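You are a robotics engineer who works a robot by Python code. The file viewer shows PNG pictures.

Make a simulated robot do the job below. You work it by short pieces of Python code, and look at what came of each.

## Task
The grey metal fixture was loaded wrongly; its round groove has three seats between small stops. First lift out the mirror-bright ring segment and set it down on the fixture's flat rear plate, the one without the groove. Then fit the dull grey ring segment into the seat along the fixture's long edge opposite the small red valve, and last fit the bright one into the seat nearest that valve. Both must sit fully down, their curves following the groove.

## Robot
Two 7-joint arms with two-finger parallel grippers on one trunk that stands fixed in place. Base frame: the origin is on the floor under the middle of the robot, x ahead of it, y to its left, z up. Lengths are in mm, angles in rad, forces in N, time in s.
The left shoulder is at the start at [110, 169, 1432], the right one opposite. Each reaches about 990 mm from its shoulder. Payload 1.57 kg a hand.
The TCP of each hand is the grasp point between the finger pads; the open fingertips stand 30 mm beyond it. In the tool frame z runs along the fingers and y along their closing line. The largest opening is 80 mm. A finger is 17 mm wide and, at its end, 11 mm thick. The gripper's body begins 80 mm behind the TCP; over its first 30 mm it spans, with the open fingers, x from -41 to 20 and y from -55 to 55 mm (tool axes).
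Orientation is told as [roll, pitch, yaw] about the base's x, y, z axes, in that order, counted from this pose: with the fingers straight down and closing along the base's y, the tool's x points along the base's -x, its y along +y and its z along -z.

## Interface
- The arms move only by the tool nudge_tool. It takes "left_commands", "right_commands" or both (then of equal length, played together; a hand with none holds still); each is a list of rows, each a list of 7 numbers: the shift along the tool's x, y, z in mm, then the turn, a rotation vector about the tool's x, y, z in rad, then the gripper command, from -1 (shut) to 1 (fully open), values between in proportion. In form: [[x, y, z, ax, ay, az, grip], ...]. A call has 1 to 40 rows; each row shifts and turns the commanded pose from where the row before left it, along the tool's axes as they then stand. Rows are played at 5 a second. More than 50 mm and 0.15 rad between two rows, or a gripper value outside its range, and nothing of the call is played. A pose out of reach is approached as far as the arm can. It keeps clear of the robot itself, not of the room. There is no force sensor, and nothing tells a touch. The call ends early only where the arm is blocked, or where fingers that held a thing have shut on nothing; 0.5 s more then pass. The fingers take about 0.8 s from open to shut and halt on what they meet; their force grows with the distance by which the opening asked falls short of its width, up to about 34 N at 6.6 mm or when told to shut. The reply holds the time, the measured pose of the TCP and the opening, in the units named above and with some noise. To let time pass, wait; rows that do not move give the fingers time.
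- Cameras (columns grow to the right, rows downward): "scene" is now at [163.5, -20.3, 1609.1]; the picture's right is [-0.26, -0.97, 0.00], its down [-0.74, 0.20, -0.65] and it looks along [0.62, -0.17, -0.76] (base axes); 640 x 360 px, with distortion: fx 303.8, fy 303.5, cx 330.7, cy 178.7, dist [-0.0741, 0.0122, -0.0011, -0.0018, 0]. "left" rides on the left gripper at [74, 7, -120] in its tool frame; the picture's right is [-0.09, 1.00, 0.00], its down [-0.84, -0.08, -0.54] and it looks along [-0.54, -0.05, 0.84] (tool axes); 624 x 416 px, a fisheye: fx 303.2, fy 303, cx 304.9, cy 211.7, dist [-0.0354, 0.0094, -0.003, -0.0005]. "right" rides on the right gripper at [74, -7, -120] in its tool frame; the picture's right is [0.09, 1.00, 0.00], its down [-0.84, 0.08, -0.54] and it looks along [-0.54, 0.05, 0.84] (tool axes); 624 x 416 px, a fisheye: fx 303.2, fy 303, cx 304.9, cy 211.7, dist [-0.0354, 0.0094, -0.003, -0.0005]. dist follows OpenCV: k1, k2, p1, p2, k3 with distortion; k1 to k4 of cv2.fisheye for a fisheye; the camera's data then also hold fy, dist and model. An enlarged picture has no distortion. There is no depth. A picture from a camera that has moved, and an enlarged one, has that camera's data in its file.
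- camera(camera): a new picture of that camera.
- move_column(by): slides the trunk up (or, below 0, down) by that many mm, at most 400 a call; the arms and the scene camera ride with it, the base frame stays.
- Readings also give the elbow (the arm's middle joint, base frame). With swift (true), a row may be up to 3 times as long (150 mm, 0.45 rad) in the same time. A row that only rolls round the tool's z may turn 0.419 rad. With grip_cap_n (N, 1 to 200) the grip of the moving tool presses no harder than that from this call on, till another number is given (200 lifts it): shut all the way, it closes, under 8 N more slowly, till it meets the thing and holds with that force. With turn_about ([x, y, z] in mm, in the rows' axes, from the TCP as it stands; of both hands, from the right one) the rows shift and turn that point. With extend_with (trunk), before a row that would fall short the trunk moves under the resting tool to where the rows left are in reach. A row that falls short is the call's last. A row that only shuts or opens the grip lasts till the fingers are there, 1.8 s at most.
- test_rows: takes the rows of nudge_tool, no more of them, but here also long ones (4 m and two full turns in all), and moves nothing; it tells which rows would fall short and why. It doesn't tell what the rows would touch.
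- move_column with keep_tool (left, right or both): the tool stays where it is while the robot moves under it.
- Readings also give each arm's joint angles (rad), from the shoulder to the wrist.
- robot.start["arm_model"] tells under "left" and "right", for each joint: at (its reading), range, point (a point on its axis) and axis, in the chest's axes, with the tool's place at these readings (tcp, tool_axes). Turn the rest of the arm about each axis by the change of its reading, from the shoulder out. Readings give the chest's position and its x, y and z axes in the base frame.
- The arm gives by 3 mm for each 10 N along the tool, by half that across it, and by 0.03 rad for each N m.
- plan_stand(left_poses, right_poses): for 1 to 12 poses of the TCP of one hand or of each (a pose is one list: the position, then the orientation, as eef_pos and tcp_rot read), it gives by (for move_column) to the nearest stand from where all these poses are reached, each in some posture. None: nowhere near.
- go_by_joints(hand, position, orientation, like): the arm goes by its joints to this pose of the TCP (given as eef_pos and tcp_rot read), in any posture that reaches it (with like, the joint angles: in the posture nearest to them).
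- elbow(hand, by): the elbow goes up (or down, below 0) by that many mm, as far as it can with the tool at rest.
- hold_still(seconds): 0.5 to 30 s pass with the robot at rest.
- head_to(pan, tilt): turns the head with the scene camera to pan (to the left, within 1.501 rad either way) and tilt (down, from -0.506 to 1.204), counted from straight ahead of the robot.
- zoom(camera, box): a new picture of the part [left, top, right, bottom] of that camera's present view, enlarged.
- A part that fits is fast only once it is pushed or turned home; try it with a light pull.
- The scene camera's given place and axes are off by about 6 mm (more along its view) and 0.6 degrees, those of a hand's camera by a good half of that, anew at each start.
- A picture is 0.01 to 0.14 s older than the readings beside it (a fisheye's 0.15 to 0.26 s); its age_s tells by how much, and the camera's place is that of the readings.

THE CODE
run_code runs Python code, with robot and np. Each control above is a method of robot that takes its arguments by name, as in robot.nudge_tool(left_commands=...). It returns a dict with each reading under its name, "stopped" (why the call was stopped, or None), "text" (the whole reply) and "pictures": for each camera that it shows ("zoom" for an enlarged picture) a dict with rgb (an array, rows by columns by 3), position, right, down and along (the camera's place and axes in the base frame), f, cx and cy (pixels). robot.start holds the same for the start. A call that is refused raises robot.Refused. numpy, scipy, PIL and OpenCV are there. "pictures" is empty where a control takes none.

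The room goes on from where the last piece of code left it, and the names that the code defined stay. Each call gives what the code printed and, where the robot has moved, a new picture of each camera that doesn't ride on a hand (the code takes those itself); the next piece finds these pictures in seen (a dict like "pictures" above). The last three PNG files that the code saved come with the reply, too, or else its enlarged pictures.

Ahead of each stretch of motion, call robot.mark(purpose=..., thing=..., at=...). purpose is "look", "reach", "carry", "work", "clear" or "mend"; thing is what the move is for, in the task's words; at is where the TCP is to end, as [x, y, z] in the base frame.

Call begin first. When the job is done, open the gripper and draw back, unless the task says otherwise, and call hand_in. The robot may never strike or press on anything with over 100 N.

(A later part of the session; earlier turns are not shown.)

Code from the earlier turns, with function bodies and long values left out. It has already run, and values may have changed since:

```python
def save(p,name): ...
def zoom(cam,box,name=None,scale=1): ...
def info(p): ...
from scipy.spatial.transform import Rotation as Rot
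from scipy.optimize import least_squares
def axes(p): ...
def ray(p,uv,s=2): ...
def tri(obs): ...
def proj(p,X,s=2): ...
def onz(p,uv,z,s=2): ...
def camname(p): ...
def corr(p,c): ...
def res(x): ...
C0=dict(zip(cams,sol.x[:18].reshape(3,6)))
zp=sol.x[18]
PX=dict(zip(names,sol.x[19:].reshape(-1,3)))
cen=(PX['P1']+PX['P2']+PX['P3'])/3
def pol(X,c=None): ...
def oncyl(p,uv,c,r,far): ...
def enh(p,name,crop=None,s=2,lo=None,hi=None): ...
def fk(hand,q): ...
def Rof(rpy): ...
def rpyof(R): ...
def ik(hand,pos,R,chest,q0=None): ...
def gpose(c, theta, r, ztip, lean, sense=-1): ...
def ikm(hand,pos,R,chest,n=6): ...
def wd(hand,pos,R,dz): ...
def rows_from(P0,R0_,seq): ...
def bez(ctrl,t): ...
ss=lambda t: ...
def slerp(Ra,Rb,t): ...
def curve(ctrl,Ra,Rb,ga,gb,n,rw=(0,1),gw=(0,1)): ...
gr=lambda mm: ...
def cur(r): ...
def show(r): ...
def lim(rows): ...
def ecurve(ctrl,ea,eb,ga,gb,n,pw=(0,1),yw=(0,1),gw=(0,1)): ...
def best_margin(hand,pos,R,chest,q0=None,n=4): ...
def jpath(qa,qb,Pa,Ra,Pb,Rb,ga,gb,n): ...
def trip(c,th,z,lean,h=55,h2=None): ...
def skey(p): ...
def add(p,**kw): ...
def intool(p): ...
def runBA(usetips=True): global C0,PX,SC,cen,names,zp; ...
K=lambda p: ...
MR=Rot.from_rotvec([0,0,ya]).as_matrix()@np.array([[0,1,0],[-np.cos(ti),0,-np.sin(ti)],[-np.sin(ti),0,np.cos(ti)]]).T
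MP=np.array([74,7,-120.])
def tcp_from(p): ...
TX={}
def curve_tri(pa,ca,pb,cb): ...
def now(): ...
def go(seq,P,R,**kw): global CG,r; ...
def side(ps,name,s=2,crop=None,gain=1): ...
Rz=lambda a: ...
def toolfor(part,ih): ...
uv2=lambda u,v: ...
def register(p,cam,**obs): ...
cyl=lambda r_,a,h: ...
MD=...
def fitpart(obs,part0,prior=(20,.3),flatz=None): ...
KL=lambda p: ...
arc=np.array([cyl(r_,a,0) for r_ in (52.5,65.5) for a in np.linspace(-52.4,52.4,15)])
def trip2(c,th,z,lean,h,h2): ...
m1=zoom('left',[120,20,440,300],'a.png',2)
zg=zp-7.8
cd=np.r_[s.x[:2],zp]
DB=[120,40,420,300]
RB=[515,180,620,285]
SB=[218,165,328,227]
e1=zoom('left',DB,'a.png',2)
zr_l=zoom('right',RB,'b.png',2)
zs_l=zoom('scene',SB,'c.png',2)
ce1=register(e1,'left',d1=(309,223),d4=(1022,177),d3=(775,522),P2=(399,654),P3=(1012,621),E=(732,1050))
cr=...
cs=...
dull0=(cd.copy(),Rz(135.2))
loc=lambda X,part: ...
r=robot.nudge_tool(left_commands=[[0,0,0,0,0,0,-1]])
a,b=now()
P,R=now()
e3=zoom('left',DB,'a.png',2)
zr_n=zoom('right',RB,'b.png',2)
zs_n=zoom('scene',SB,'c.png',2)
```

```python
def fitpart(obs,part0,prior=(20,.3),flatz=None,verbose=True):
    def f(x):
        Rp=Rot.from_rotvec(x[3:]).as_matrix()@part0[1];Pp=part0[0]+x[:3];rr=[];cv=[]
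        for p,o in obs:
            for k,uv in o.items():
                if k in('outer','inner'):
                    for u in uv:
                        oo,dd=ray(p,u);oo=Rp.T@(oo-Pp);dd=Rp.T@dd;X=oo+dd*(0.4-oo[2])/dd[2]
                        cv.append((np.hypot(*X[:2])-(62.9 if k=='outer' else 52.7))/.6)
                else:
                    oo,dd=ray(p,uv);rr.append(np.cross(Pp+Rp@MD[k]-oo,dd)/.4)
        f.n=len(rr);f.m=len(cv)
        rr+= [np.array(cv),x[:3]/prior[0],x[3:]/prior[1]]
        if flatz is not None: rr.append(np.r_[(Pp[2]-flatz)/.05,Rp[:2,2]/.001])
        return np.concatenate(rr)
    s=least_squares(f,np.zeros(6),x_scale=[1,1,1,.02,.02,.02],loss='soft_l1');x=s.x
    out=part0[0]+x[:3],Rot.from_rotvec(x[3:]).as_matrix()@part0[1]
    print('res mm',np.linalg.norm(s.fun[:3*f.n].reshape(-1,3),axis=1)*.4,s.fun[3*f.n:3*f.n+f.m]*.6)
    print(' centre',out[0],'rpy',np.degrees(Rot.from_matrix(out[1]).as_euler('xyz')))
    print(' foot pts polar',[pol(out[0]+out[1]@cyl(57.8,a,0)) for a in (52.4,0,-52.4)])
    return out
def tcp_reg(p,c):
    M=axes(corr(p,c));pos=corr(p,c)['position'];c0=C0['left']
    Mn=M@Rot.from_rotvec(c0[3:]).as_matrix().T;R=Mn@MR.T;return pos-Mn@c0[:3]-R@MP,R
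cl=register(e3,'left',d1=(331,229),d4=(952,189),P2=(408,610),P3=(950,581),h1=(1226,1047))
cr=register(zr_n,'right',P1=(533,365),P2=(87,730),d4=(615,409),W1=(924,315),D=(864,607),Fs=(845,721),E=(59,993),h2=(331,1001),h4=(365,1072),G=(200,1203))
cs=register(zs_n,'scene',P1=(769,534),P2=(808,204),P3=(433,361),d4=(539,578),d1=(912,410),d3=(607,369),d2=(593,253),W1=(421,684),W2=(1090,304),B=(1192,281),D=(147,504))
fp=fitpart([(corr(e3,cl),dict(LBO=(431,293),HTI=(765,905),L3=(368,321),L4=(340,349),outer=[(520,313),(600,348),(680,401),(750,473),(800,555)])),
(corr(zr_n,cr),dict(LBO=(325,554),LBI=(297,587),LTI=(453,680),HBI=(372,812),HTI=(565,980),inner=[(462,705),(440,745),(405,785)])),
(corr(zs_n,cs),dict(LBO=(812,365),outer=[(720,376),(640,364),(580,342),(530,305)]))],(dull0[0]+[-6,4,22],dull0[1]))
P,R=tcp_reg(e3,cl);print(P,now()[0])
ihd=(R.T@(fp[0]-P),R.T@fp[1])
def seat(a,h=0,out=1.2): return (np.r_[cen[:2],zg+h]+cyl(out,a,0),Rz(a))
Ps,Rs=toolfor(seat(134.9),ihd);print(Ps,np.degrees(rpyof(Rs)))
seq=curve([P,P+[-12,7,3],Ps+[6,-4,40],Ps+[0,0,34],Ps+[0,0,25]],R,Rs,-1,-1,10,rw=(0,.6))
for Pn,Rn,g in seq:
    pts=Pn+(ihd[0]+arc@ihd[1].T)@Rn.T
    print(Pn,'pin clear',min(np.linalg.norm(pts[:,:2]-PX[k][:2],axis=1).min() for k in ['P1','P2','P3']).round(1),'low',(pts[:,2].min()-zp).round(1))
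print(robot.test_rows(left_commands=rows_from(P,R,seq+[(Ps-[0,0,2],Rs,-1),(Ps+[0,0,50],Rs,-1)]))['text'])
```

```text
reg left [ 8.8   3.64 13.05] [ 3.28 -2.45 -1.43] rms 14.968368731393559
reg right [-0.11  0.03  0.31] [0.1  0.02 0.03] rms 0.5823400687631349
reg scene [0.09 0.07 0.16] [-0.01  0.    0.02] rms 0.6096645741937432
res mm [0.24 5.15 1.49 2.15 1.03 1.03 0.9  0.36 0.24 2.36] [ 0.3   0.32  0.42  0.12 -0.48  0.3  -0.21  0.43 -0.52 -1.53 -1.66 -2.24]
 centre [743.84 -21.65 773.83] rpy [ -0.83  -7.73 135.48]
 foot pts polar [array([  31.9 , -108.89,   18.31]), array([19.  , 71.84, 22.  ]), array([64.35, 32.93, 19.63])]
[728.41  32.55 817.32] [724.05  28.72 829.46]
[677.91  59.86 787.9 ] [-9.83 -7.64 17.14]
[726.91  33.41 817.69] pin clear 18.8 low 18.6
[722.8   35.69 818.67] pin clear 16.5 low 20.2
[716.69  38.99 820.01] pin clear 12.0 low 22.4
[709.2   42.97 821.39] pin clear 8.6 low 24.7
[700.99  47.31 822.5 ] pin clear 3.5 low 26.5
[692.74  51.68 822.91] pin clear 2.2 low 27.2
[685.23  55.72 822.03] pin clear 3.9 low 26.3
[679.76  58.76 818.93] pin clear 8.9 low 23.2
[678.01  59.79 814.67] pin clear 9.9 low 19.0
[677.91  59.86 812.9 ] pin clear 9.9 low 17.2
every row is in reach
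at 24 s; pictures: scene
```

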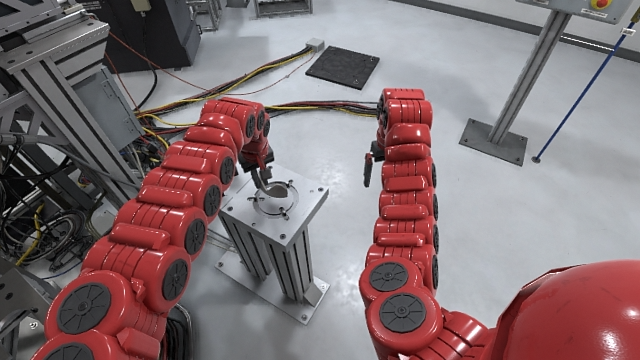

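```python
cl=register(e3,'left',d1=(331,229),d4=(952,189),P2=(408,610),P3=(950,581),h3=(1226,1047))
fp=fitpart([(corr(e3,cl),dict(LBO=(431,293),HTI=(765,905),L3=(368,321),L4=(340,349),outer=[(520,313),(600,348),(680,401),(750,473),(800,555)])),
(corr(zr_n,cr),dict(LBO=(325,554),LBI=(297,587),LTI=(453,680),HBI=(372,812),HTI=(565,980),inner=[(462,705),(440,745),(405,785)])),
(corr(zs_n,cs),dict(LBO=(812,365),outer=[(720,376),(640,364),(580,342),(530,305)]))],(dull0[0]+[-6,4,22],dull0[1]))
P,R=tcp_reg(e3,cl);print(P,now()[0])
ihd=(R.T@(fp[0]-P),R.T@fp[1])
Ps,Rs=toolfor(seat(134.9),ihd);print(Ps,np.degrees(rpyof(Rs)))
seq=curve([P,P+[-12,7,3],Ps+[6,-4,38],Ps+[0,0,33],Ps+[0,0,24]],R,Rs,-1,-1,10,rw=(0,.6))
for Pn,Rn,g in seq:
    pts=Pn+(ihd[0]+arc@ihd[1].T)@Rn.T
    print(Pn,'pin clear',min(np.linalg.norm(pts[:,:2]-PX[k][:2],axis=1).min() for k in ['P1','P2','P3']).round(1),'low',(pts[:,2].min()-zp).round(1))
print(robot.test_rows(left_commands=rows_from(P,R,seq+[(Ps-[0,0,2],Rs,-1),(Ps+[0,0,50],Rs,-1)]))['text'])
print('finger corners over plate when seated',[round(float((Ps+Rs@np.array([x,y,30]))[2]-zp),1) for x in(-8.5,8.5) for y in (-24,-17,-6,6,17,24)])
```

```text
reg left [ 0.25 -0.99  0.51] [-0.05  0.31 -0.05] rms 1.5647215270967152
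res mm [0.24 0.52 0.24 0.23 0.93 0.74 0.71 0.37 0.4  0.48] [ 0.14  0.14  0.24  0.08 -0.05  0.21 -0.27  0.36 -0.28 -0.67 -0.35 -0.52]
 centre [742.65 -23.8  775.24] rpy [ -0.81  -7.42 135.43]
 foot pts polar [array([  34.27, -109.67,   19.55]), array([16.66, 73.47, 23.1 ]), array([62.23, 31.87, 20.83])]
[723.53  29.64 828.5 ] [724.05  28.72 829.46]
[673.52  59.94 797.67] [ -6.95 -11.02  18.03]
[722.02  30.53 828.86] pin clear 20.6 low 19.8
[717.89  32.97 829.7 ] pin clear 17.9 low 21.3
[711.79  36.6  830.69] pin clear 13.7 low 23.2
[704.37  41.05 831.59] pin clear 9.8 low 25.1
[696.28  45.93 832.14] pin clear 4.9 low 26.4
[688.19  50.85 832.04] pin clear 1.7 low 26.6
[680.85  55.35 830.83] pin clear 3.5 low 25.4
[675.44  58.71 827.71] pin clear 8.9 low 22.2
[673.62  59.87 823.45] pin clear 9.9 low 18.0
[673.52  59.94 821.67] pin clear 9.9 low 16.2
every row is in reach
finger corners over plate when seated [13.3, 12.5, 11.2, 9.7, 8.4, 7.6, 10.1, 9.2, 7.9, 6.5, 5.2, 4.4]
at 24 s; pictures: scene
```

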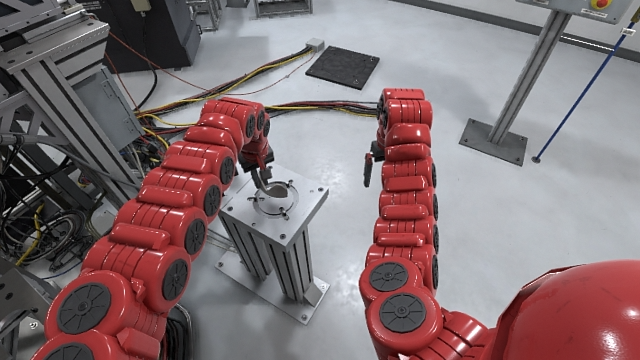

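```python
seq=curve([P,P+[-12,7,3],Ps+[6,-4,36],Ps+[0,0,32],Ps+[0,0,21]],R,Rs,-1,-1,11,rw=(0,.6))
robot.mark(purpose='carry',thing='dull grey ring segment',at=[float(v) for v in Ps])
go(seq,P,R)
DB2=[100,20,420,300]
e4=zoom('left',DB,'a.png',2);zr_o=zoom('right',RB,'b.png',2);zs_o=zoom('scene',SB,'c.png',2)
```

```text
{'stopped': None, 'time_s': 27.8, 'left_eef_pos': [674.3, 60.2, 818.7], 'left_tcp_rot': [-0.126, -0.189, 0.315], 'left_opening': 11.1, 'left_joint angles': [0.424, 0.274, -0.532, 0.276, -0.705, -0.627, 0.375], 'left_elbow': [427.8, 88.3, 1016.8], 'right_eef_pos': [647.6, -296.6, 834.0], 'chest position': [3.9, -0.8, 1195.0]}
tcp [675.19  59.65 819.15] err [ 1.67 -0.29  0.48] rot err deg [-0.4  -0.03 -0.11]
at 28 s; pictures: scene, a.png, b.png, c.png
```

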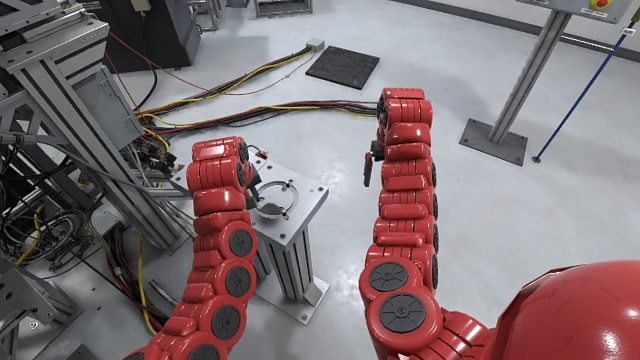

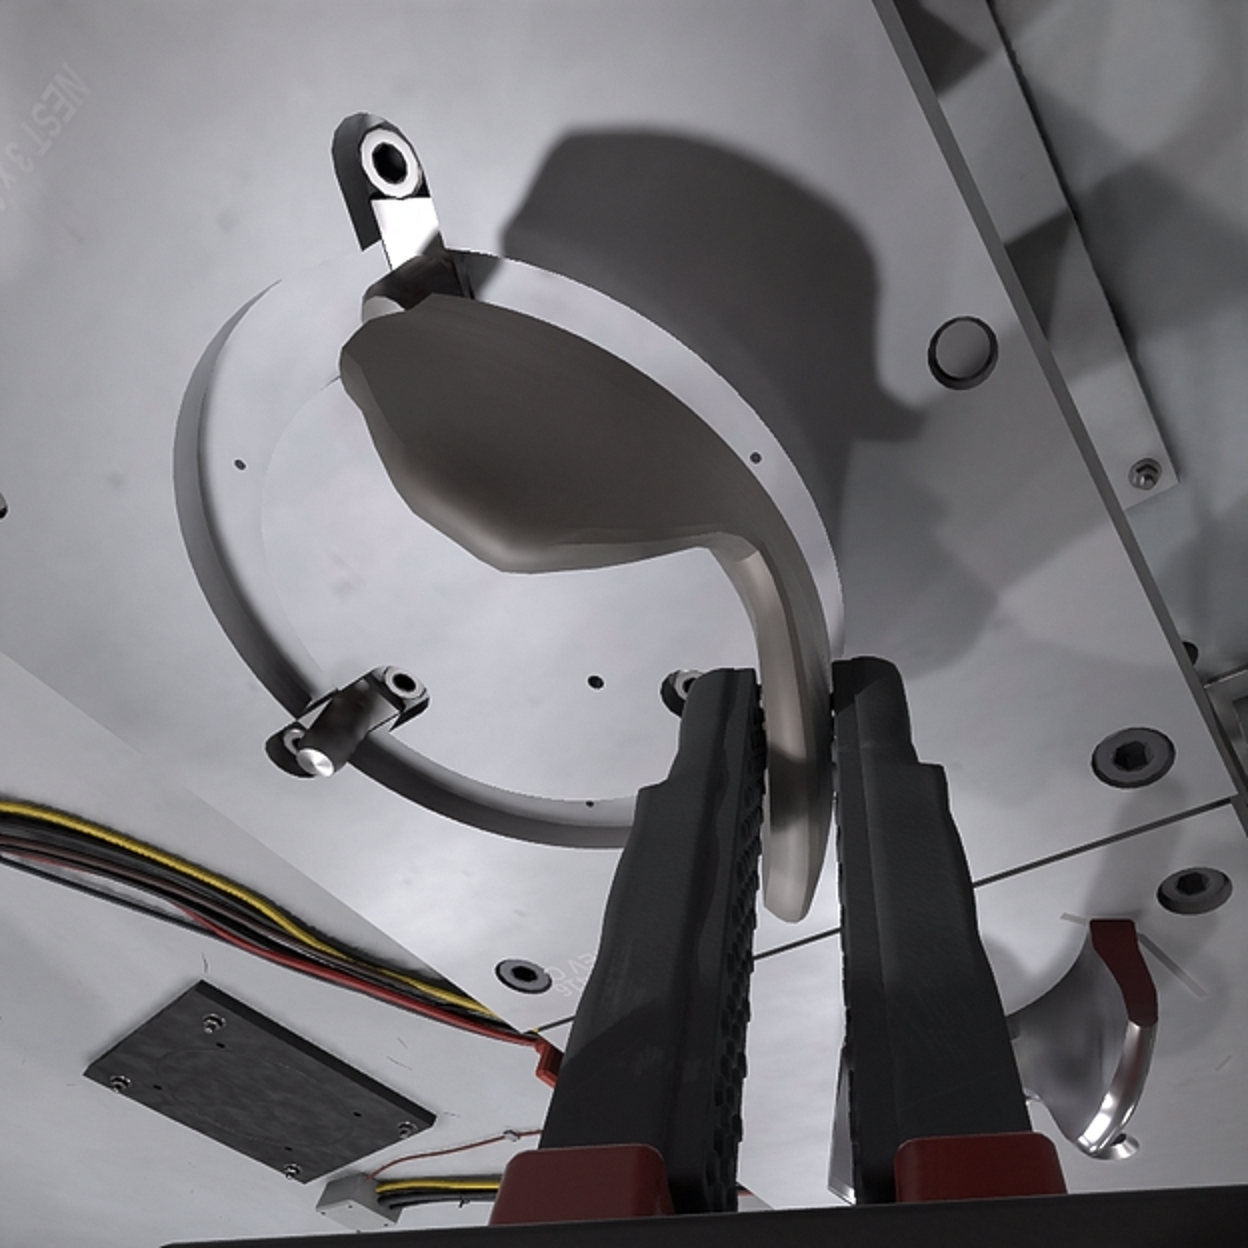

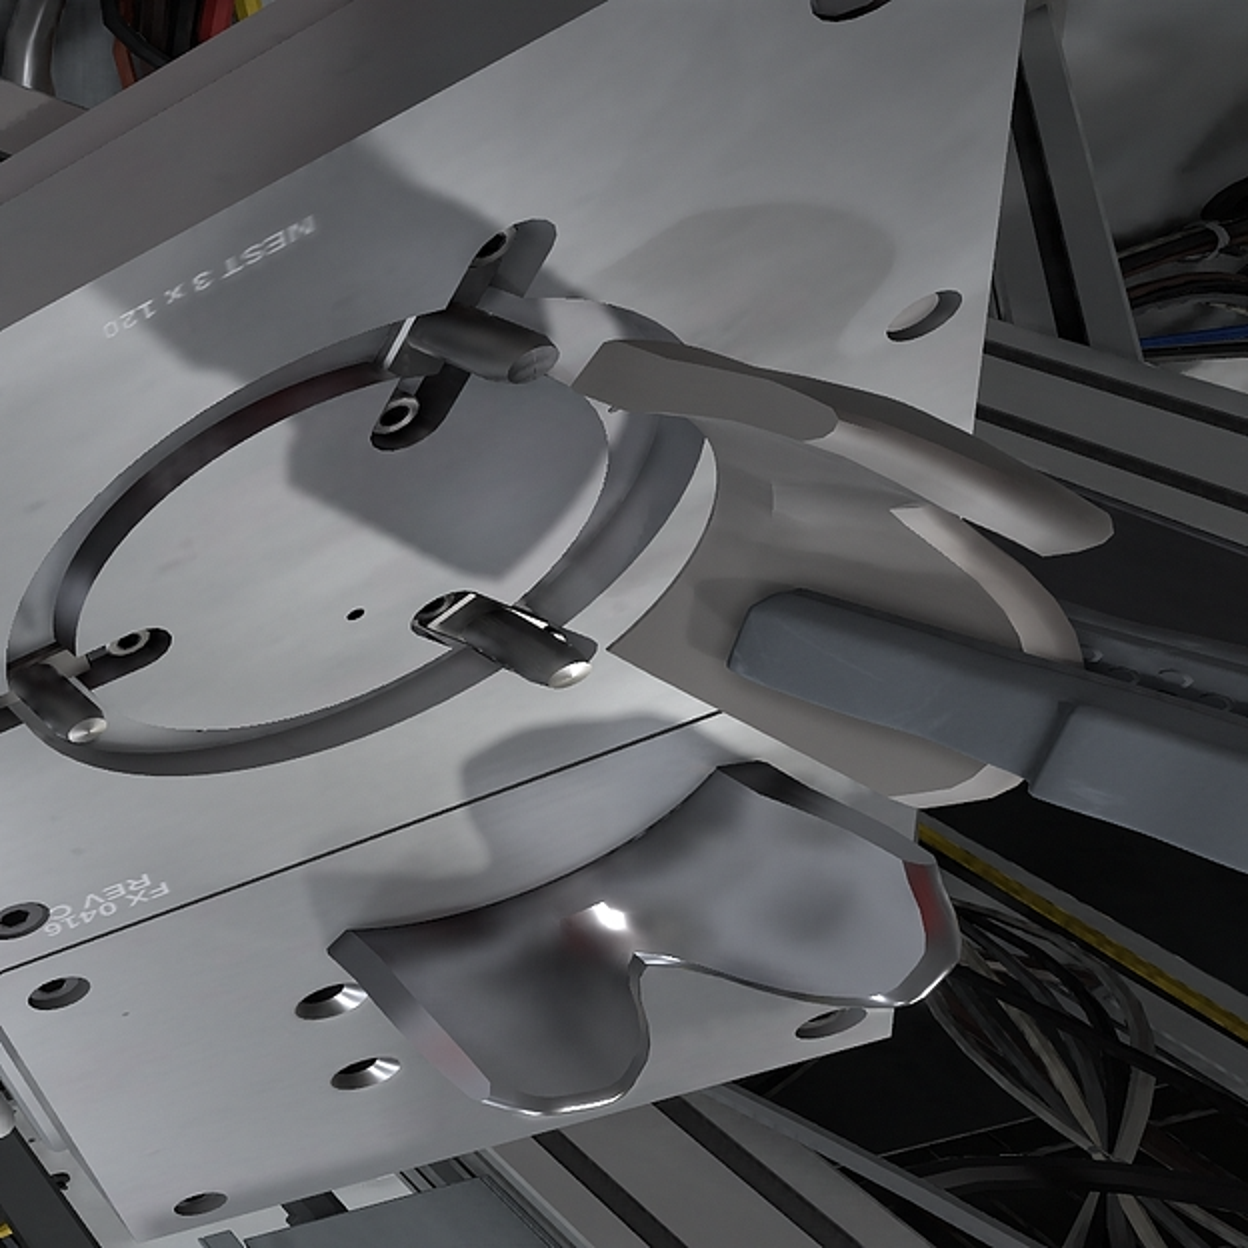

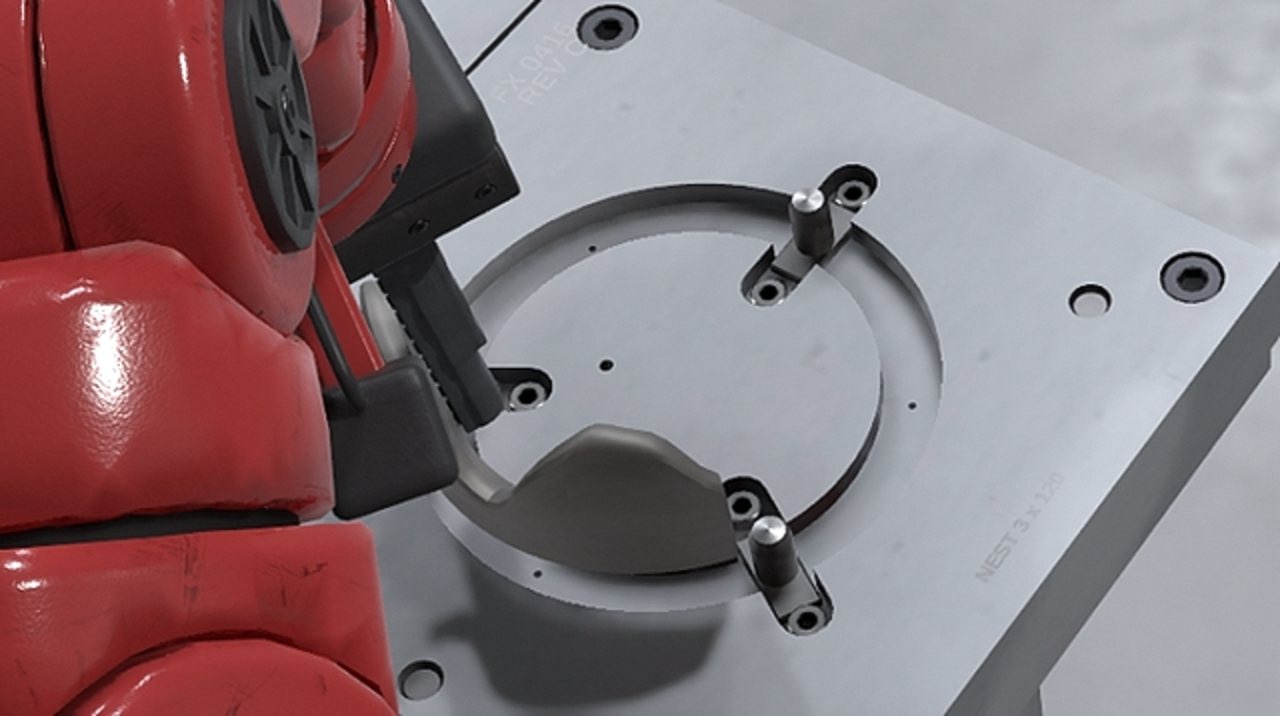

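```python
cl=register(e4,'left',d1=(240,465),d4=(756,457),d3=(596,682),d2=(590,804),P2=(316,762),W1=(963,353),D=(1133,757),Fs=(1194,891),C=(524,976))
RREG=dict(P1=(533,365),P2=(87,730),P3=(571,673),d3=(355,614),W1=(924,315),E=(59,993),h2=(331,1001),h4=(365,1072),G=(200,1203))
cr=register(zr_o,'right',**RREG)
cs=register(zs_o,'scene',P1=(769,530),P2=(807,200),d4=(538,574),d1=(912,406),d3=(606,365),d2=(592,248),W1=(421,681),W2=(1090,301),B=(1192,277),C=(607,27))
OL=dict(LBO=(432,293),HTI=(765,905),L3=(369,321),L4=(342,349),outer=[(520,313),(600,348),(680,401),(750,473),(800,555)])
fp=fitpart([(corr(e4,cl),OL),
(corr(zr_o,cr),dict(LBO=(606,341),LBI=(570,382),LTI=(812,441),L5=(836,424),HBI=(607,649),HTI=(880,796),inner=[(717,490),(702,545),(660,602)])),
(corr(zs_o,cs),dict(LBO=(738,558),outer=[(640,575),(560,563),(500,538)]))],seat(134.9,21))
P,R=tcp_reg(e4,cl);print(P,now()[0],'target part',seat(134.9)[0])
ihd2=(R.T@(fp[0]-P),R.T@fp[1]);print(ihd2[0]-ihd[0],np.degrees(Rot.from_matrix(ihd2[1]@ihd[1].T).as_rotvec()))
Ps2,Rs2=toolfor(seat(134.9),ihd2);print(Ps2,np.degrees(rpyof(Rs2)),Ps,np.degrees(rpyof(Rs)))
```

```text
reg left [ 0.52 -0.77 -1.21] [0.17 0.1  0.01] rms 0.5923489860841379
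reg right [0.12 0.24 0.33] [0.13 0.01 0.03] rms 1.1937811219897176
reg scene [-0.07 -0.12  0.07] [-0.02  0.01  0.07] rms 0.27890852492394536
res mm [0.22 0.57 0.26 0.29 1.03 0.69 0.7  0.44 0.34 0.84 0.27] [ 0.01 -0.04  0.01 -0.21 -0.43 -0.65  0.4   1.08  0.5  -0.26 -0.51]
 centre [695.98   1.71 772.69] rpy [ -0.04  -0.77 135.02]
 foot pts polar [array([  58.74, -173.94,   13.53]), array([ 59.47, 134.91,  13.86]), array([58.92, 83.83, 13.59])]
[673.39  60.07 819.11] [675.19  59.65 819.15] target part [696.23   1.3  751.8 ]
[-0.08  0.65  0.82] [-1.01  0.06  0.  ]
[673.34  60.16 797.44] [ -7.96 -11.08  18.04] [673.52  59.94 797.67] [ -6.95 -11.02  18.03]
at 28 s; pictures: none, as the robot has not moved
```

```python
Ps2,Rs2=toolfor(seat(134.9),(ihd2[0],ihd2[1]))
go(curve([P,Ps2+[0,0,6]],R,Rs2,-1,-1,5,rw=(0,.7)),P,R)
e5=zoom('left',DB,'a.png',2);zr_p=zoom('right',RB,'b.png',2);zs_p=zoom('scene',SB,'c.png',2)
```

```text
{'stopped': None, 'time_s': 29.8, 'left_eef_pos': [674.7, 58.4, 803.4], 'left_tcp_rot': [-0.136, -0.191, 0.314], 'left_opening': 11.1, 'left_joint angles': [0.424, 0.264, -0.524, 0.274, -0.698, -0.611, 0.37], 'left_elbow': [426.7, 88.1, 1006.2], 'right_eef_pos': [647.6, -296.5, 834.0], 'chest position': [3.8, -0.8, 1195.0]}
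tcp [674.97  57.41 803.88] err [ 1.63 -2.75  0.44] rot err deg [0.11 0.23 0.13]
at 30 s; pictures: scene, a.png, b.png, c.png
```

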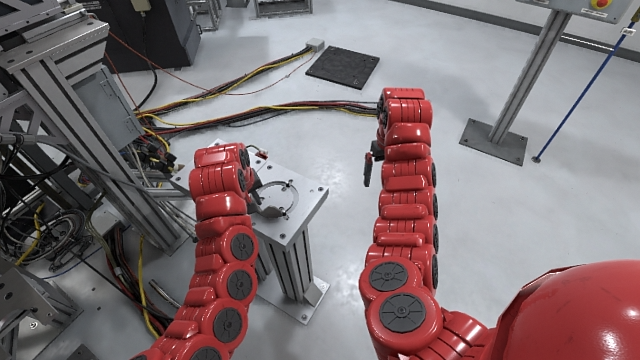

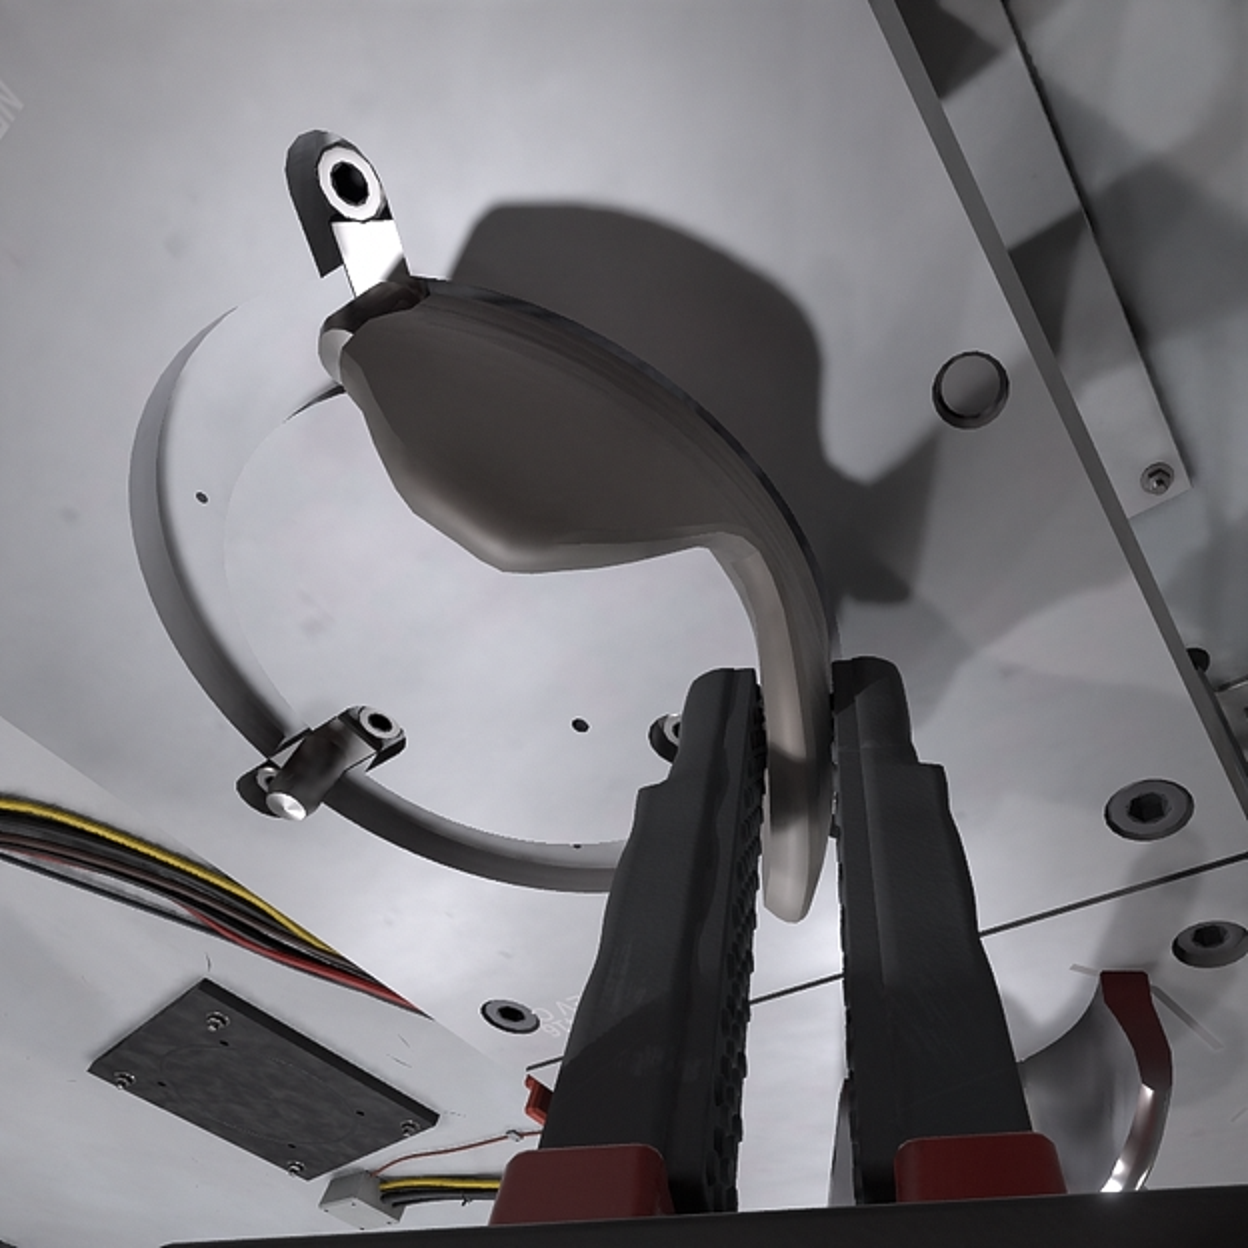

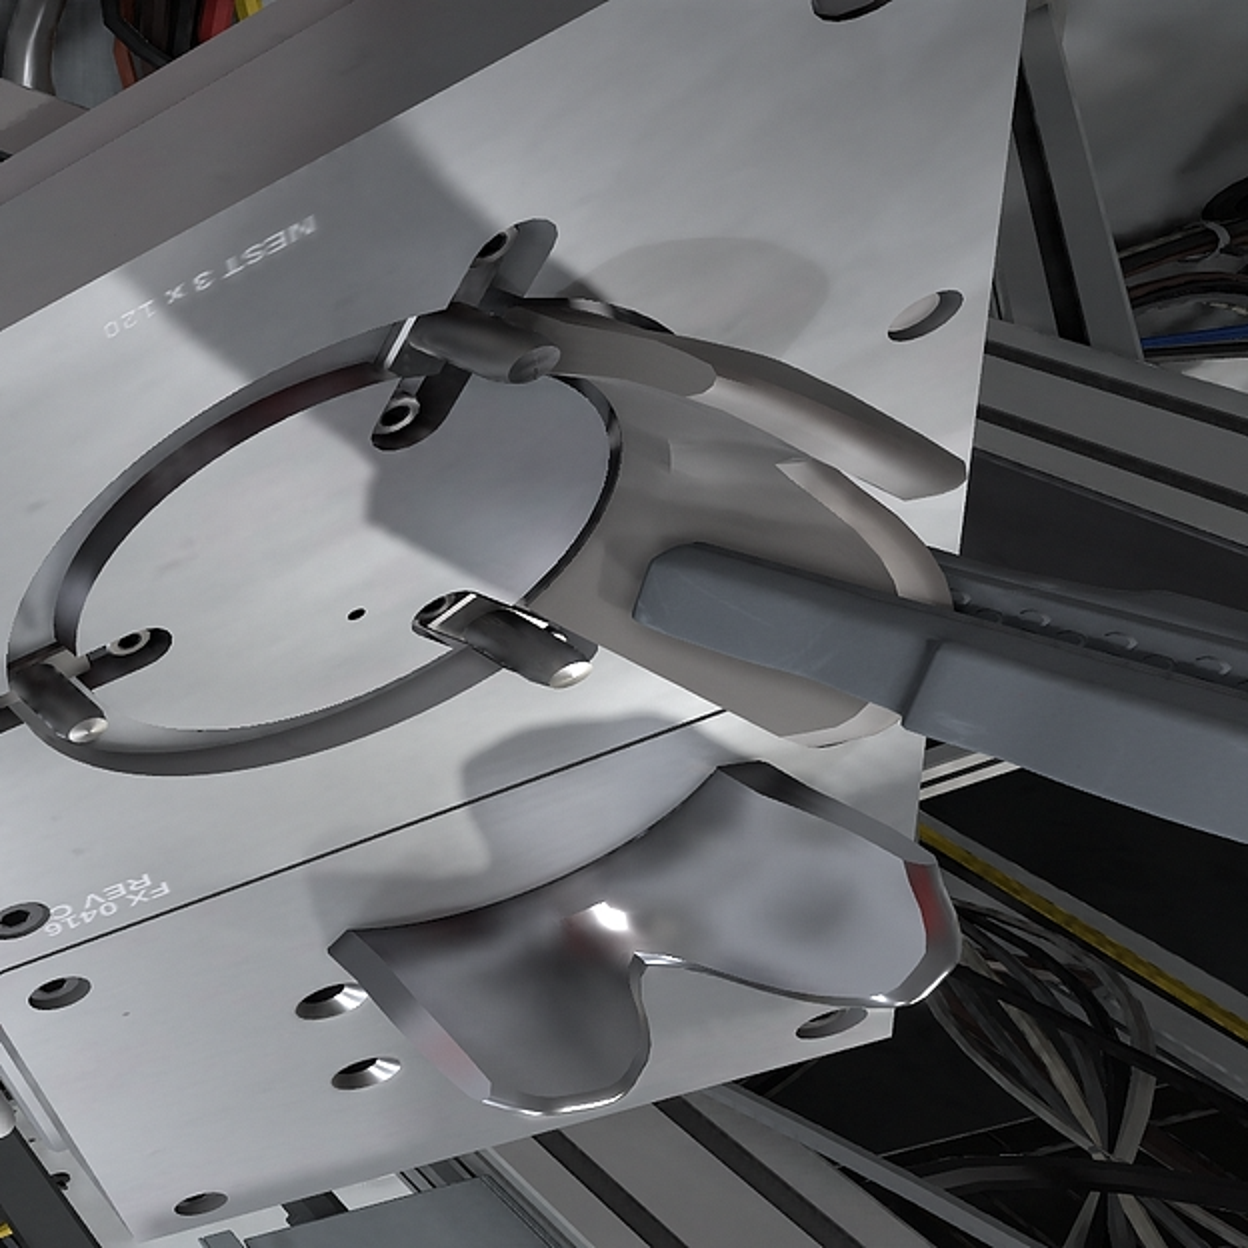

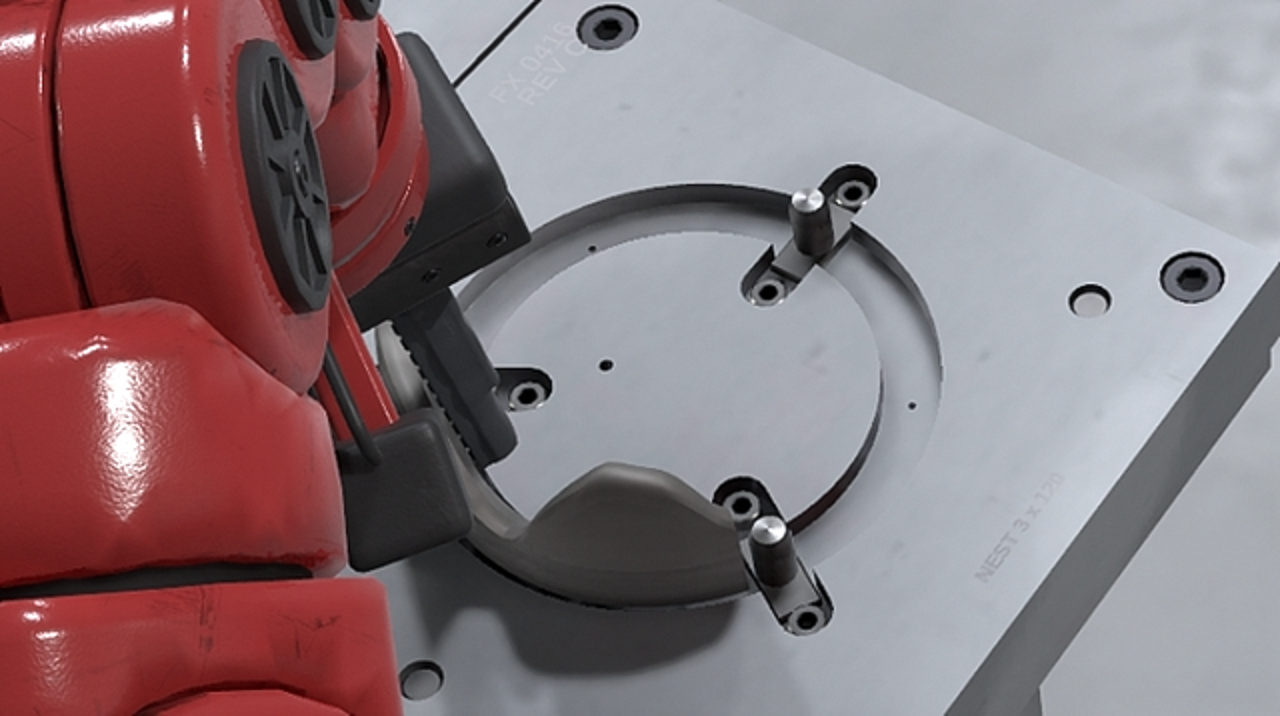

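```python
cl=register(e5,'left',d1=(202,497),d3=(580,725),P2=(286,805),W1=(971,390),D=(1149,809),Fs=(1211,944),C=(511,1016))
cr=register(zr_p,'right',**RREG)
fp=fitpart([(corr(e5,cl),OL),(corr(zr_p,cr),dict(LTI=(693,396),L5=(716,379),HTI=(785,738),inner=[(622,440),(605,505)]))],seat(134.9,6))
P,R=tcp_reg(e5,cl);print(P,now()[0],'target part',seat(134.9)[0],'by hand cam',P+R@ihd2[0],np.degrees(Rot.from_matrix(R@ihd2[1]).as_euler('xyz')))
def endgap(part):
    out=[]
    for k in ['LBI','LBO','HBI']:
        X=part[0]+part[1]@MD[k]-cen;a=np.degrees(np.arctan2(X[1],X[0]));a0=74.85+120*np.round((a-74.85)/120)
        out.append(abs((Rz(-a0)@X)[1]))
    return np.array(out)
print('ends from stop axis',endgap(fp),endgap(seat(134.9)))
```

```text
reg left [ 2.1  -0.44 -0.66] [ 0.04  0.11 -0.04] rms 0.57597139793988
reg right [0.03 0.23 0.33] [0.13 0.   0.04] rms 1.1935529042742719
res mm [0.1  0.24 0.16 0.03 0.18 0.33 0.31] [ 0.15  0.1   0.16 -0.02 -0.17 -0.07 -0.1 ]
 centre [696.62   0.54 759.08] rpy [  0.1    1.03 134.91]
 foot pts polar [array([  58.24, -172.83,   -1.08]), array([ 58.18, 135.17,  -1.56]), array([57.83, 82.97, -1.23])]
[673.68  59.54 803.7 ] [674.97  57.41 803.88] target part [696.23   1.3  751.8 ] by hand cam [696.57   0.88 757.79] [  0.1   -0.31 135.12]
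ends from stop axis [6.82 8.43 7.31] [7.66 9.28 7.86]
at 30 s; pictures: none, as the robot has not moved
```

```python
Pt=P+[-.4,.7,-8.2]
robot.mark(purpose='work',thing='dull grey ring segment',at=[float(v) for v in Pt])
go(curve([P,P+[-.4,.7,-1],Pt],R,R,-1,-1,4),P,R)
e6=zoom('left',DB,'a.png',2);zr_q=zoom('right',RB,'b.png',2);zs_q=zoom('scene',SB,'c.png',2)
```

```text
{'stopped': None, 'time_s': 31.0, 'left_eef_pos': [675.3, 60.6, 797.5], 'left_tcp_rot': [-0.138, -0.189, 0.318], 'left_opening': 11.1, 'left_joint angles': [0.428, 0.262, -0.518, 0.271, -0.686, -0.606, 0.37], 'left_elbow': [422.0, 89.8, 1003.8], 'right_eef_pos': [647.4, -296.4, 834.1], 'chest position': [4.2, -1.4, 1195.2]}
tcp [674.8   60.1  798.59] err [ 1.52 -0.14  3.09] rot err deg [-0.31 -0.09  0.01]
at 31 s; pictures: scene, a.png, b.png, c.png
```

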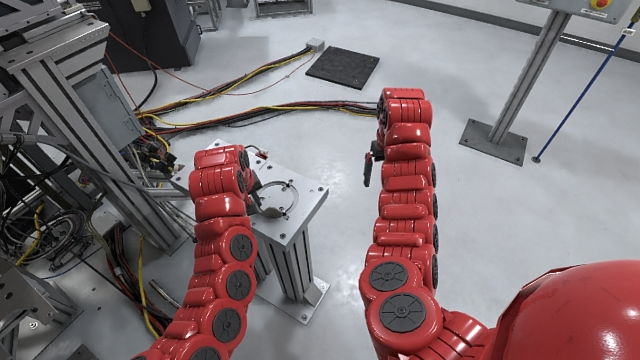

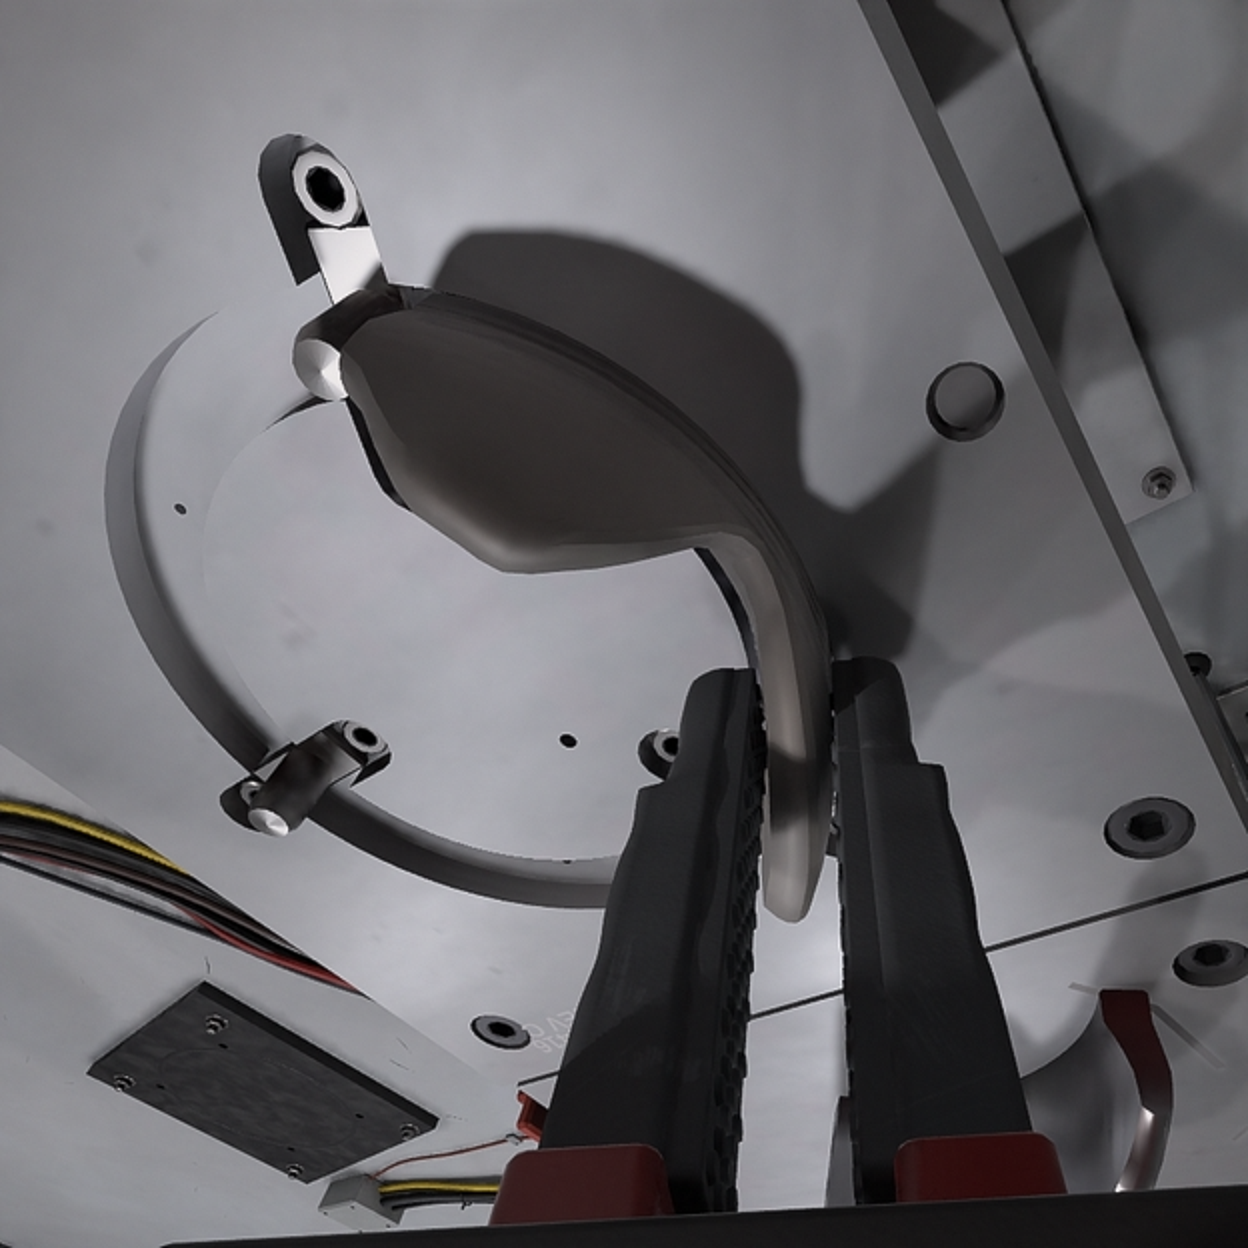

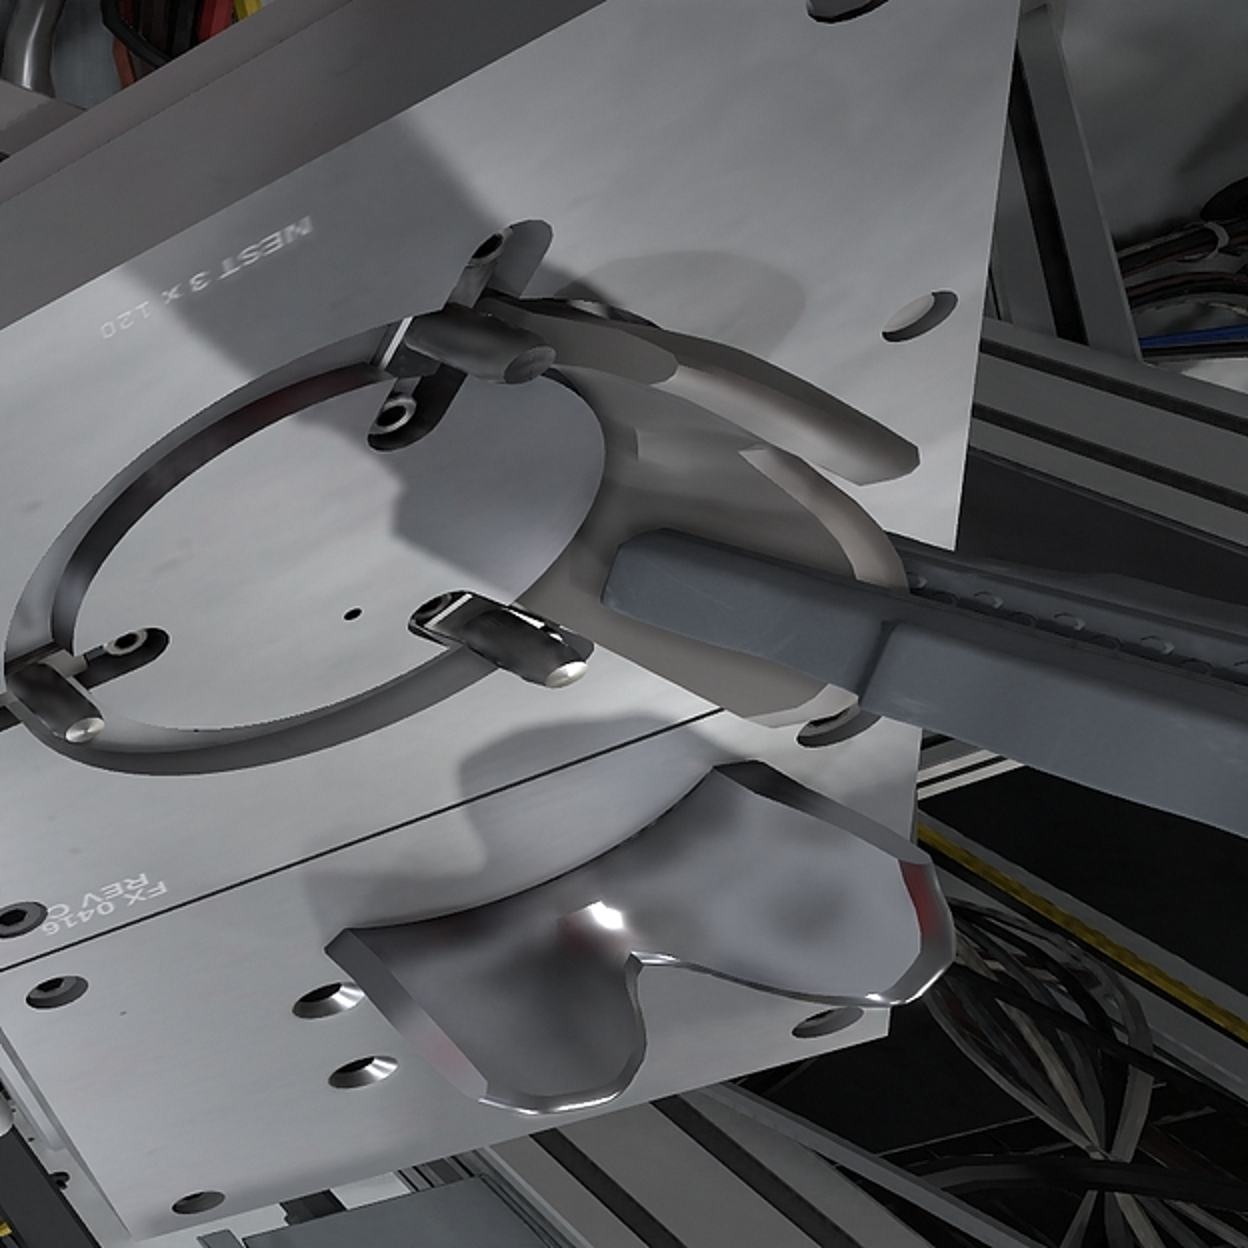

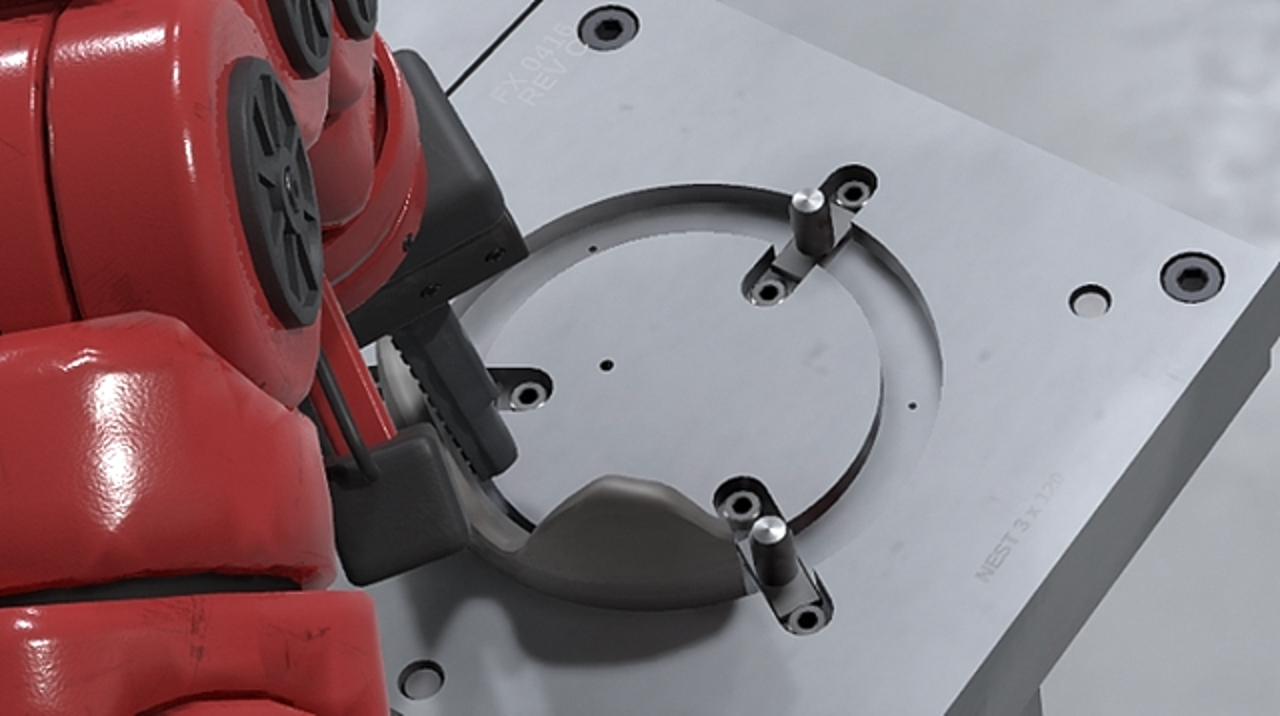

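```python
cl=register(e6,'left',d1=(181,509),d3=(568,741),P2=(269,821),W1=(965,402),D=(1150,828),Fs=(1213,962),C=(501,1032))
cr=register(zr_q,'right',P1=(529,366),P2=(83,730),P3=(566,673),d3=(352,614),W1=(920,316),E=(55,992),h2=(328,1000),h4=(362,1071),G=(198,1202))
fp=fitpart([(corr(e6,cl),OL),(corr(zr_q,cr),dict(LTI=(654,384),L5=(677,367),HTI=(748,721)))],seat(134.9,0))
P,R=tcp_reg(e6,cl);print(P,'zg',zg,'by hand cam',P+R@ihd2[0],np.degrees(Rot.from_matrix(R@ihd2[1]).as_euler('xyz')),endgap(fp))
cr0=register(zr_p,'right',**RREG);cl5=register(e5,'left',d1=(202,497),d3=(580,725),P2=(286,805),W1=(971,390),D=(1149,809),Fs=(1211,944),C=(511,1016))
bright=fitpart([(corr(zr_p,cr0),dict(LBO=(762,761),LBI=(718,767),HBI=(350,928),HTI=(492,1092),LTI=(904,863),inner=[(450,912),(550,880),(650,826)])),
(corr(e5,cl5),dict(LBO=(1146,971),LBI=(1102,971),LTI=(1141,1086))),(K(m1),dict(LBO=(1163,730),LBI=(1127,733)))],(np.array([766,89,zp]),Rz(56)),flatz=zp)
```

```text
reg left [ 0.6  -0.6  -0.32] [0.08 0.05 0.12] rms 0.5793431032007705
reg right [0.46 0.04 0.12] [ 0.07 -0.01  0.03] rms 1.0165351486060479
res mm [0.11 0.38 0.18 0.11 0.1  0.29 0.58] [ 0.14  0.08  0.14 -0.07 -0.26]
 centre [696.74   1.62 753.51] rpy [  0.11   0.7  134.95]
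 foot pts polar [array([  58.  , -173.84,   -6.44]), array([ 58.87, 134.38,  -6.8 ]), array([58.92, 83.03, -6.61])]
[673.88  60.6  798.16] zg 751.8020935673738 by hand cam [696.7    1.75 752.46] [  0.25  -0.17 135.06] [7.8  9.41 7.51]
reg right [0.03 0.23 0.33] [0.13 0.   0.04] rms 1.1935529042742719
reg left [ 2.1  -0.44 -0.66] [ 0.04  0.11 -0.04] rms 0.57597139793988
res mm [0.16 0.45 1.19 2.39 0.82 0.49 0.22 1.06 0.31 0.04] [-1.19 -0.27  0.17]
 centre [763.87  92.23 759.61] rpy [ 0.02 -0.   55.73]
 foot pts polar [array([154.61,  71.6 ,   0.03]), array([171.29,  54.55,   0.01]), array([156.68,  37.39,  -0.01])]
at 31 s; pictures: none, as the robot has not moved
```

```python
yb=np.degrees(Rot.from_matrix(bright[1]).as_euler('xyz'))[2]
def bright_grip(b,yb):
    Pb,Rb=gpose(b[0],yb+29,59.3,zp+15.5,14);return Pb+2*cyl(1,yb+29-90,0),Rb
Pb,Rb=bright_grip(bright,yb);Pbp=Pb+[0,0,50];print(Pb)
G28=gr(28)
seq1=[(P+[0,0,.7],R,G28),(P+[0,0,1.8],R,G28),(P+[0,0,2],R,G28)]
P1_=P+[0,0,2]
seq2=curve([P1_,P1_+[0,0,60],P1_+[0,3,75],Pbp+[-22,-22,22],Pbp],R,Rb,G28,G28,14,rw=(.3,1))
for s_ in seq2:print(s_[0]+30*s_[1][:,2])
print(robot.test_rows(left_commands=rows_from(P,R,seq1+seq2+[(Pb,Rb,0),(Pb+[0,0,10],Rb,0),(*gpose(cen,44,60.5,zg+32,14),0),(*gpose(cen,44,60.5,zg+13,14),0),(*gpose(cen,44,60.5,zg+80,14),0)]))['text'])
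```

```text
[764.08 151.76 804.21]
[680.45  58.4  773.58]
[680.48  58.45 780.9 ]
[680.7   58.79 792.12]
[681.89  60.25 806.34]
[686.29  65.13 821.59]
[696.11  75.46 832.86]
[708.95  88.62 838.22]
[722.45 102.25 839.83]
[735.5  115.35 839.15]
[747.39 127.21 836.92]
[757.44 137.23 833.63]
[765.05 144.82 829.86]
[769.74 149.51 826.53]
[771.31 151.09 825.1 ]
every row is in reach
at 31 s; pictures: scene
```

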